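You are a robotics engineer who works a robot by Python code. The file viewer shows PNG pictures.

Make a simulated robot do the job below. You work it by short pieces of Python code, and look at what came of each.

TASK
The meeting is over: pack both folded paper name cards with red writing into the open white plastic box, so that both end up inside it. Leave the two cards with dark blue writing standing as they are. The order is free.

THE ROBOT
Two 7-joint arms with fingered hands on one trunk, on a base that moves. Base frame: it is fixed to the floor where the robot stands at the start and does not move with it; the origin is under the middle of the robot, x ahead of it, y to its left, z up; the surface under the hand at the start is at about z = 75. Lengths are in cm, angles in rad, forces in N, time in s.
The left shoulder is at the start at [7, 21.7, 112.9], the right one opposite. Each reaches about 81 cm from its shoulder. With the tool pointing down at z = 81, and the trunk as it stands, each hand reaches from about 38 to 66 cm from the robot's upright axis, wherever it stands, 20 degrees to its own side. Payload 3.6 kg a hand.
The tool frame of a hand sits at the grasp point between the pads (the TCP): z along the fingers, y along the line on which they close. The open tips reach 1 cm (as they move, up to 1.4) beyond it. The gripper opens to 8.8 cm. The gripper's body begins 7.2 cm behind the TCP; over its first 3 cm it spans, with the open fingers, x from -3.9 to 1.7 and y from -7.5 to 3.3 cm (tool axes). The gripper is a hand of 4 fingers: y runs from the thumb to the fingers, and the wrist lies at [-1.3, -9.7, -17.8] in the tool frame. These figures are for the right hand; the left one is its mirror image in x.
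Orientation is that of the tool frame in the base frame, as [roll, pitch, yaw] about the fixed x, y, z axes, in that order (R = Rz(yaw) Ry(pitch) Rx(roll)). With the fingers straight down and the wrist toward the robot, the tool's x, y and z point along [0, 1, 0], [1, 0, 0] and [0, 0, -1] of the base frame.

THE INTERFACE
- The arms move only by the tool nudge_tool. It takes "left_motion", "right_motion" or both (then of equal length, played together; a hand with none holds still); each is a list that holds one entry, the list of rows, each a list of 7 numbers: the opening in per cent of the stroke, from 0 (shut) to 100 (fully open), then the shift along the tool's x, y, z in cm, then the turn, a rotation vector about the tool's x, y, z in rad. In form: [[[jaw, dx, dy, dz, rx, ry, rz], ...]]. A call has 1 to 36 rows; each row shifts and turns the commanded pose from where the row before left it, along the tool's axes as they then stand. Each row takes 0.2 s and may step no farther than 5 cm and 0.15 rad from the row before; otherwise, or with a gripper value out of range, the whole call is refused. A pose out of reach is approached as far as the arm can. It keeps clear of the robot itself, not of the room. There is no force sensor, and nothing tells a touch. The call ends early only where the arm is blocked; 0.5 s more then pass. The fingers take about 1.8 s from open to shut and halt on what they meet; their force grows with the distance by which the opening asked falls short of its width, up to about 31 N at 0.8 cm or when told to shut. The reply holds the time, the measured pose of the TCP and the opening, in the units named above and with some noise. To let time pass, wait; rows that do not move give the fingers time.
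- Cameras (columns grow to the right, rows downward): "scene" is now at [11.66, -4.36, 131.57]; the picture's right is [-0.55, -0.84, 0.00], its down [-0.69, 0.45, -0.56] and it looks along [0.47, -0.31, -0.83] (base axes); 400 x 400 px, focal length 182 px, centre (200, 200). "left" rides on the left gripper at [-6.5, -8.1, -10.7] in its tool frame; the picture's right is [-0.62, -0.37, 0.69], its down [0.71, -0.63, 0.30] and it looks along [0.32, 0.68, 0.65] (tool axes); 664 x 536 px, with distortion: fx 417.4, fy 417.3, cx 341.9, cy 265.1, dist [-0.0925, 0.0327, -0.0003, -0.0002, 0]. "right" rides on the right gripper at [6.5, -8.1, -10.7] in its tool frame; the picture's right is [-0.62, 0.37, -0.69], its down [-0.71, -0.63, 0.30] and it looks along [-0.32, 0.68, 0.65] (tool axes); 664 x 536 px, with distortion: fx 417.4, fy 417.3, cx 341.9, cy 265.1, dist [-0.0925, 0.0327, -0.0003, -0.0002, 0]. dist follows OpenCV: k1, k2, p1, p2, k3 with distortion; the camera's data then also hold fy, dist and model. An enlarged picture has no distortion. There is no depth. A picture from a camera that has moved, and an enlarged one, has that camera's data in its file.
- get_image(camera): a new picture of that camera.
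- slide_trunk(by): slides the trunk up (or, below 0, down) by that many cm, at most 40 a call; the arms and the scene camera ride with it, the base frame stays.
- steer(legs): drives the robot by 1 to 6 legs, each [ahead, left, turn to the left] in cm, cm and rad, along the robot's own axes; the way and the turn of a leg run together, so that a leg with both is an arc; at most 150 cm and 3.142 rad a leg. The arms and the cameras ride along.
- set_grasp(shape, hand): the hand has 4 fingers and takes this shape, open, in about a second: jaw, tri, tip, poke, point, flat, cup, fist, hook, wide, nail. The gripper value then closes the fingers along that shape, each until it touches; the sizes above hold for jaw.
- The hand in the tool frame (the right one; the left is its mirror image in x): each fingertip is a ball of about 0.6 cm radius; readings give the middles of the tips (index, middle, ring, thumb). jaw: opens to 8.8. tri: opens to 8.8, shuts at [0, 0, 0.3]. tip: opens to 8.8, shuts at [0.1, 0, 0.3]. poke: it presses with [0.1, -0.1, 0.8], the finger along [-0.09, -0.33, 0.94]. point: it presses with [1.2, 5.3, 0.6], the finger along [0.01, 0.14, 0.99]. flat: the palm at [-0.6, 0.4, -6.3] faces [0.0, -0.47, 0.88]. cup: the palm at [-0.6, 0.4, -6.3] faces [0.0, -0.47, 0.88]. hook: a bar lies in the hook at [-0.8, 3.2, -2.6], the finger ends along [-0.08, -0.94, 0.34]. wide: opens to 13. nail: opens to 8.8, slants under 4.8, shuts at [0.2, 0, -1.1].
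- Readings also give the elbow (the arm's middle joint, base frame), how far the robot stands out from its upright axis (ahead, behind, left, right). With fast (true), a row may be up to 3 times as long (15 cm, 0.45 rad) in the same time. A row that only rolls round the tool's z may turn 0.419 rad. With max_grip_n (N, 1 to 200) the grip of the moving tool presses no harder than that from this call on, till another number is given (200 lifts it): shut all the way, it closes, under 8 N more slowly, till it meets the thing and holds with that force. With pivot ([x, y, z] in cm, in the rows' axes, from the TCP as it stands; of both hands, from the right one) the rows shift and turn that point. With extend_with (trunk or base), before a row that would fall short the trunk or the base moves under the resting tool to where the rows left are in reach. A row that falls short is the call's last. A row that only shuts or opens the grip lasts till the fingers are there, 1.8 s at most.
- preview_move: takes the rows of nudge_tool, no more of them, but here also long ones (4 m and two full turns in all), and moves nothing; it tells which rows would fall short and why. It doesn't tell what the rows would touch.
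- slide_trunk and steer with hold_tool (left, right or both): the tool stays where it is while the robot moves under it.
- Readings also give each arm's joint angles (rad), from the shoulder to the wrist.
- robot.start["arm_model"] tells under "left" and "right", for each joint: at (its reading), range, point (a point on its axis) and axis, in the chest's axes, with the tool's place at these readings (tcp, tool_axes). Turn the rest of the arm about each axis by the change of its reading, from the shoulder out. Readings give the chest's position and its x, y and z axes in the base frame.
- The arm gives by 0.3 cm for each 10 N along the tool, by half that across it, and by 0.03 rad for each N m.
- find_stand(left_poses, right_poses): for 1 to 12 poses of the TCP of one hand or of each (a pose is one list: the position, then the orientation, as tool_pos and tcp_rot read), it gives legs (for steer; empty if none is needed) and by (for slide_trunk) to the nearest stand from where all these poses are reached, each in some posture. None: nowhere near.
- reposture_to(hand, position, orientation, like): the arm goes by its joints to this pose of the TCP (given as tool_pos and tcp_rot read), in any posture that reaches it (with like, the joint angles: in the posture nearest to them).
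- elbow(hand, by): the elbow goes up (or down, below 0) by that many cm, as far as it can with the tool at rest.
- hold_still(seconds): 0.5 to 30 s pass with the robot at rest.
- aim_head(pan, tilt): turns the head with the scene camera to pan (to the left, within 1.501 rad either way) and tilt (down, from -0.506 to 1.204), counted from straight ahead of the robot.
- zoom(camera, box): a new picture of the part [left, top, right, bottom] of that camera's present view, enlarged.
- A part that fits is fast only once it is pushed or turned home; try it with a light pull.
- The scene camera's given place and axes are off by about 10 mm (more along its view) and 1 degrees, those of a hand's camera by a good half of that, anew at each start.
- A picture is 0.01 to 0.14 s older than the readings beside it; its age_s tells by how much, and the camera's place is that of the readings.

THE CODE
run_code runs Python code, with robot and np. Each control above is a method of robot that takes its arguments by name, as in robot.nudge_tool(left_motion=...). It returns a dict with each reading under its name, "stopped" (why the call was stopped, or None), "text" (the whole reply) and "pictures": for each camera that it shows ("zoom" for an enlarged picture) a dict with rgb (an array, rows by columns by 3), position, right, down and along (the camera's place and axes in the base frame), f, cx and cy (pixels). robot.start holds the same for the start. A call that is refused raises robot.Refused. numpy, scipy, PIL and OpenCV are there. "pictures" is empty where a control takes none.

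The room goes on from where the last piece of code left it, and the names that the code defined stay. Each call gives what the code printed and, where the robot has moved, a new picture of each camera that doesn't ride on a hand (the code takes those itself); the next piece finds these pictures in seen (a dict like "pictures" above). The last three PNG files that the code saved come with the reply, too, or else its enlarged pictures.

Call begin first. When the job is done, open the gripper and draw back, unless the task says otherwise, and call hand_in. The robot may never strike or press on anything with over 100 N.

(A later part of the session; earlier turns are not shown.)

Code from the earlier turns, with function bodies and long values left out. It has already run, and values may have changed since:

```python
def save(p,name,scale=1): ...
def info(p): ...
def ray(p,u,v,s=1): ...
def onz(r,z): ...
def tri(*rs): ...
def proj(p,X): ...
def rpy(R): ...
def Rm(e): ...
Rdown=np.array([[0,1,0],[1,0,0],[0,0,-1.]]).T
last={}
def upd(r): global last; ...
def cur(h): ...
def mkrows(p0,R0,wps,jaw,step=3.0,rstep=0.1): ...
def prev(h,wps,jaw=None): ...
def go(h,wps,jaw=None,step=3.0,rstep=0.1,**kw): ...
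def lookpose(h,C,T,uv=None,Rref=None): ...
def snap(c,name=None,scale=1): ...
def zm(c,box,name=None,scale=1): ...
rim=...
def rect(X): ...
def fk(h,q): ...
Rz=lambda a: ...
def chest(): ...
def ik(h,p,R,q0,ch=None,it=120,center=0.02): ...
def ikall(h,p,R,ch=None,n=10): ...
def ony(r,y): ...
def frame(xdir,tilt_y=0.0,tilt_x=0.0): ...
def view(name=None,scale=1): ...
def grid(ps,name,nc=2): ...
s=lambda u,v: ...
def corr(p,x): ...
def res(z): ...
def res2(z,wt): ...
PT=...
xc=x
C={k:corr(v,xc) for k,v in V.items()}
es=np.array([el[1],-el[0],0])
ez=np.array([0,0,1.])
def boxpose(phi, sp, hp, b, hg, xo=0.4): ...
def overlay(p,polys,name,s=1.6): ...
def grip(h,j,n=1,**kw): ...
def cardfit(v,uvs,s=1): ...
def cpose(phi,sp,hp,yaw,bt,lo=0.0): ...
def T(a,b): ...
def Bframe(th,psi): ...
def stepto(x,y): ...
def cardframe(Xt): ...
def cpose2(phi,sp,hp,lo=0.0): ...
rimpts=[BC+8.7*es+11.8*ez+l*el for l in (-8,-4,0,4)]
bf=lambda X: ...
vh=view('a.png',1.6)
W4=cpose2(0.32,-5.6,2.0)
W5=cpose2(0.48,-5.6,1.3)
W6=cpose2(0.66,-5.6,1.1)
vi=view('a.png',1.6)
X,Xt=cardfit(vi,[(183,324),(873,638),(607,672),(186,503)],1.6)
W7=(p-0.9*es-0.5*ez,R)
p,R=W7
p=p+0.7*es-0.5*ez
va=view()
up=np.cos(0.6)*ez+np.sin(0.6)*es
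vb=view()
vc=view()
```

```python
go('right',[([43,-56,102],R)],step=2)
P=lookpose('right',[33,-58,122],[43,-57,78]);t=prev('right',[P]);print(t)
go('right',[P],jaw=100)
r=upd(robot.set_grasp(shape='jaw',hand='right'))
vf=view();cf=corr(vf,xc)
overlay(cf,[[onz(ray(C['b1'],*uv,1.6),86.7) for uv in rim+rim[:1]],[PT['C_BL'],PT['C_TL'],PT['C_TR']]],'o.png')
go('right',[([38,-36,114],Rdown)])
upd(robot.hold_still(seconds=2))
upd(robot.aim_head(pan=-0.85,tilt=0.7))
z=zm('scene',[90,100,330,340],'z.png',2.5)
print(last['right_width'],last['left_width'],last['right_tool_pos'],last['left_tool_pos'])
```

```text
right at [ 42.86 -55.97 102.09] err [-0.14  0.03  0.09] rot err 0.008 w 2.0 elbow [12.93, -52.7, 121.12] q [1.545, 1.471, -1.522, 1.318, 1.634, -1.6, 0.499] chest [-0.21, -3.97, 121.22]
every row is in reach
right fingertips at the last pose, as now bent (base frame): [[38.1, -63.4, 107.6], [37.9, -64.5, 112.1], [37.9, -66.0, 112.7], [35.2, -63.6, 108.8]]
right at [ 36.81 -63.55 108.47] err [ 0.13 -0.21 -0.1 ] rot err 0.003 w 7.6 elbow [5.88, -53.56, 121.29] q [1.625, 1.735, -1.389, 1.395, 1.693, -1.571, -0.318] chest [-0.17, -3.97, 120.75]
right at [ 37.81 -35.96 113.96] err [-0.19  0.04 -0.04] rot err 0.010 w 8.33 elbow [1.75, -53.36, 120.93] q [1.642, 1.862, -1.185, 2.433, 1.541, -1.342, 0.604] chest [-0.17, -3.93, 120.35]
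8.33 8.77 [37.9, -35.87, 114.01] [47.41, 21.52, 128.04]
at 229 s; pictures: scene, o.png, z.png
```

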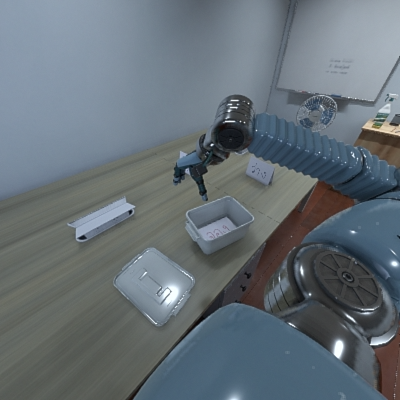

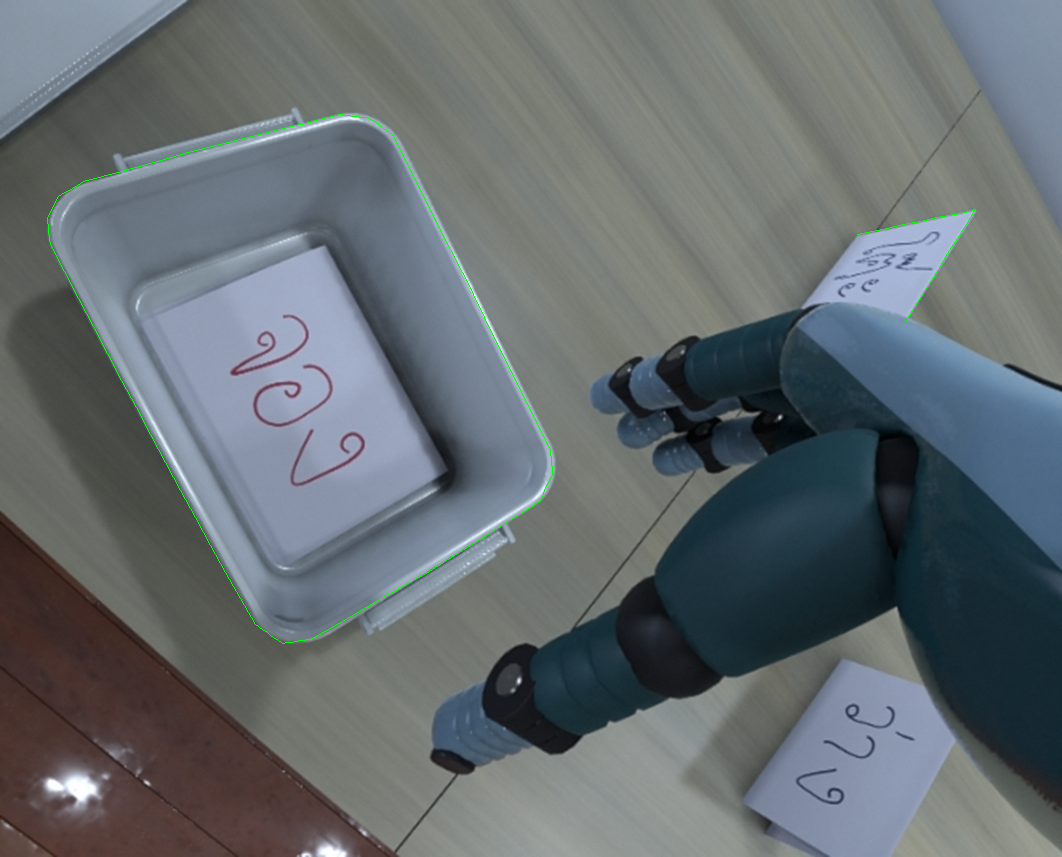

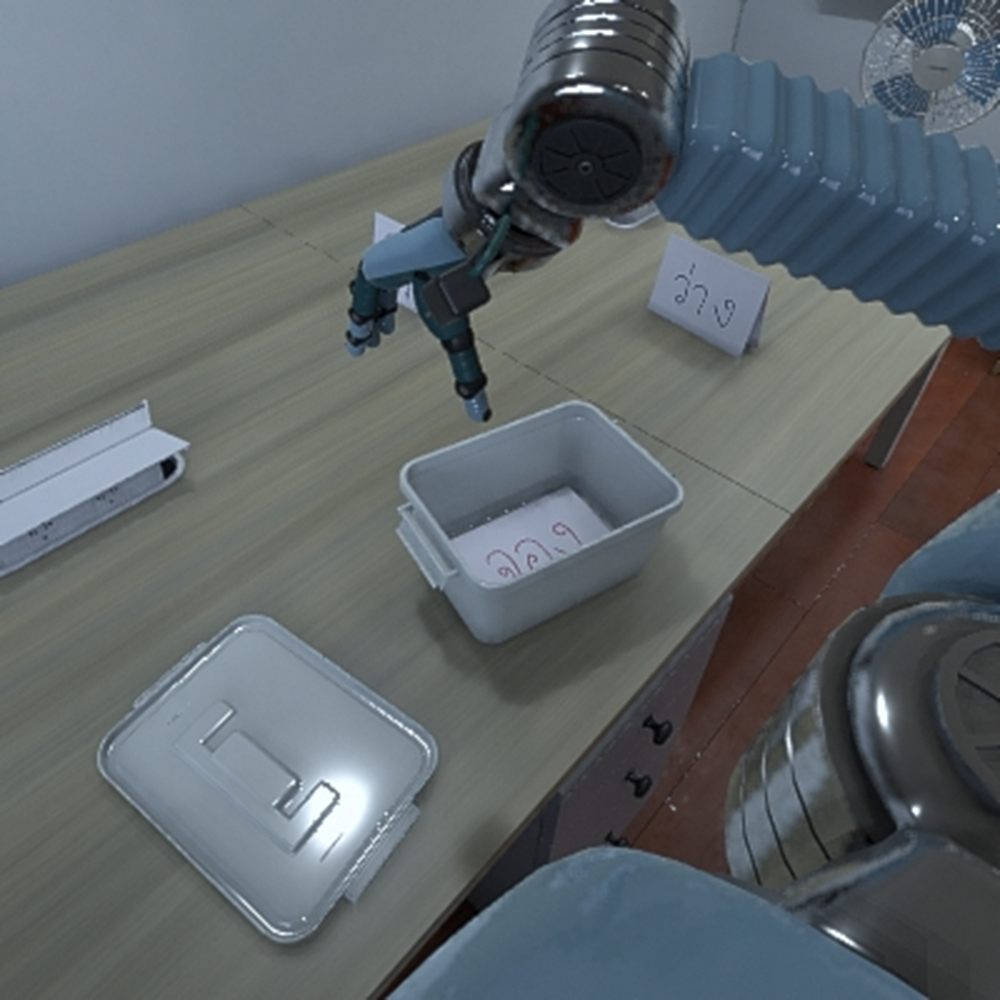

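Request:
hand_in()

```text
Handed in.
```

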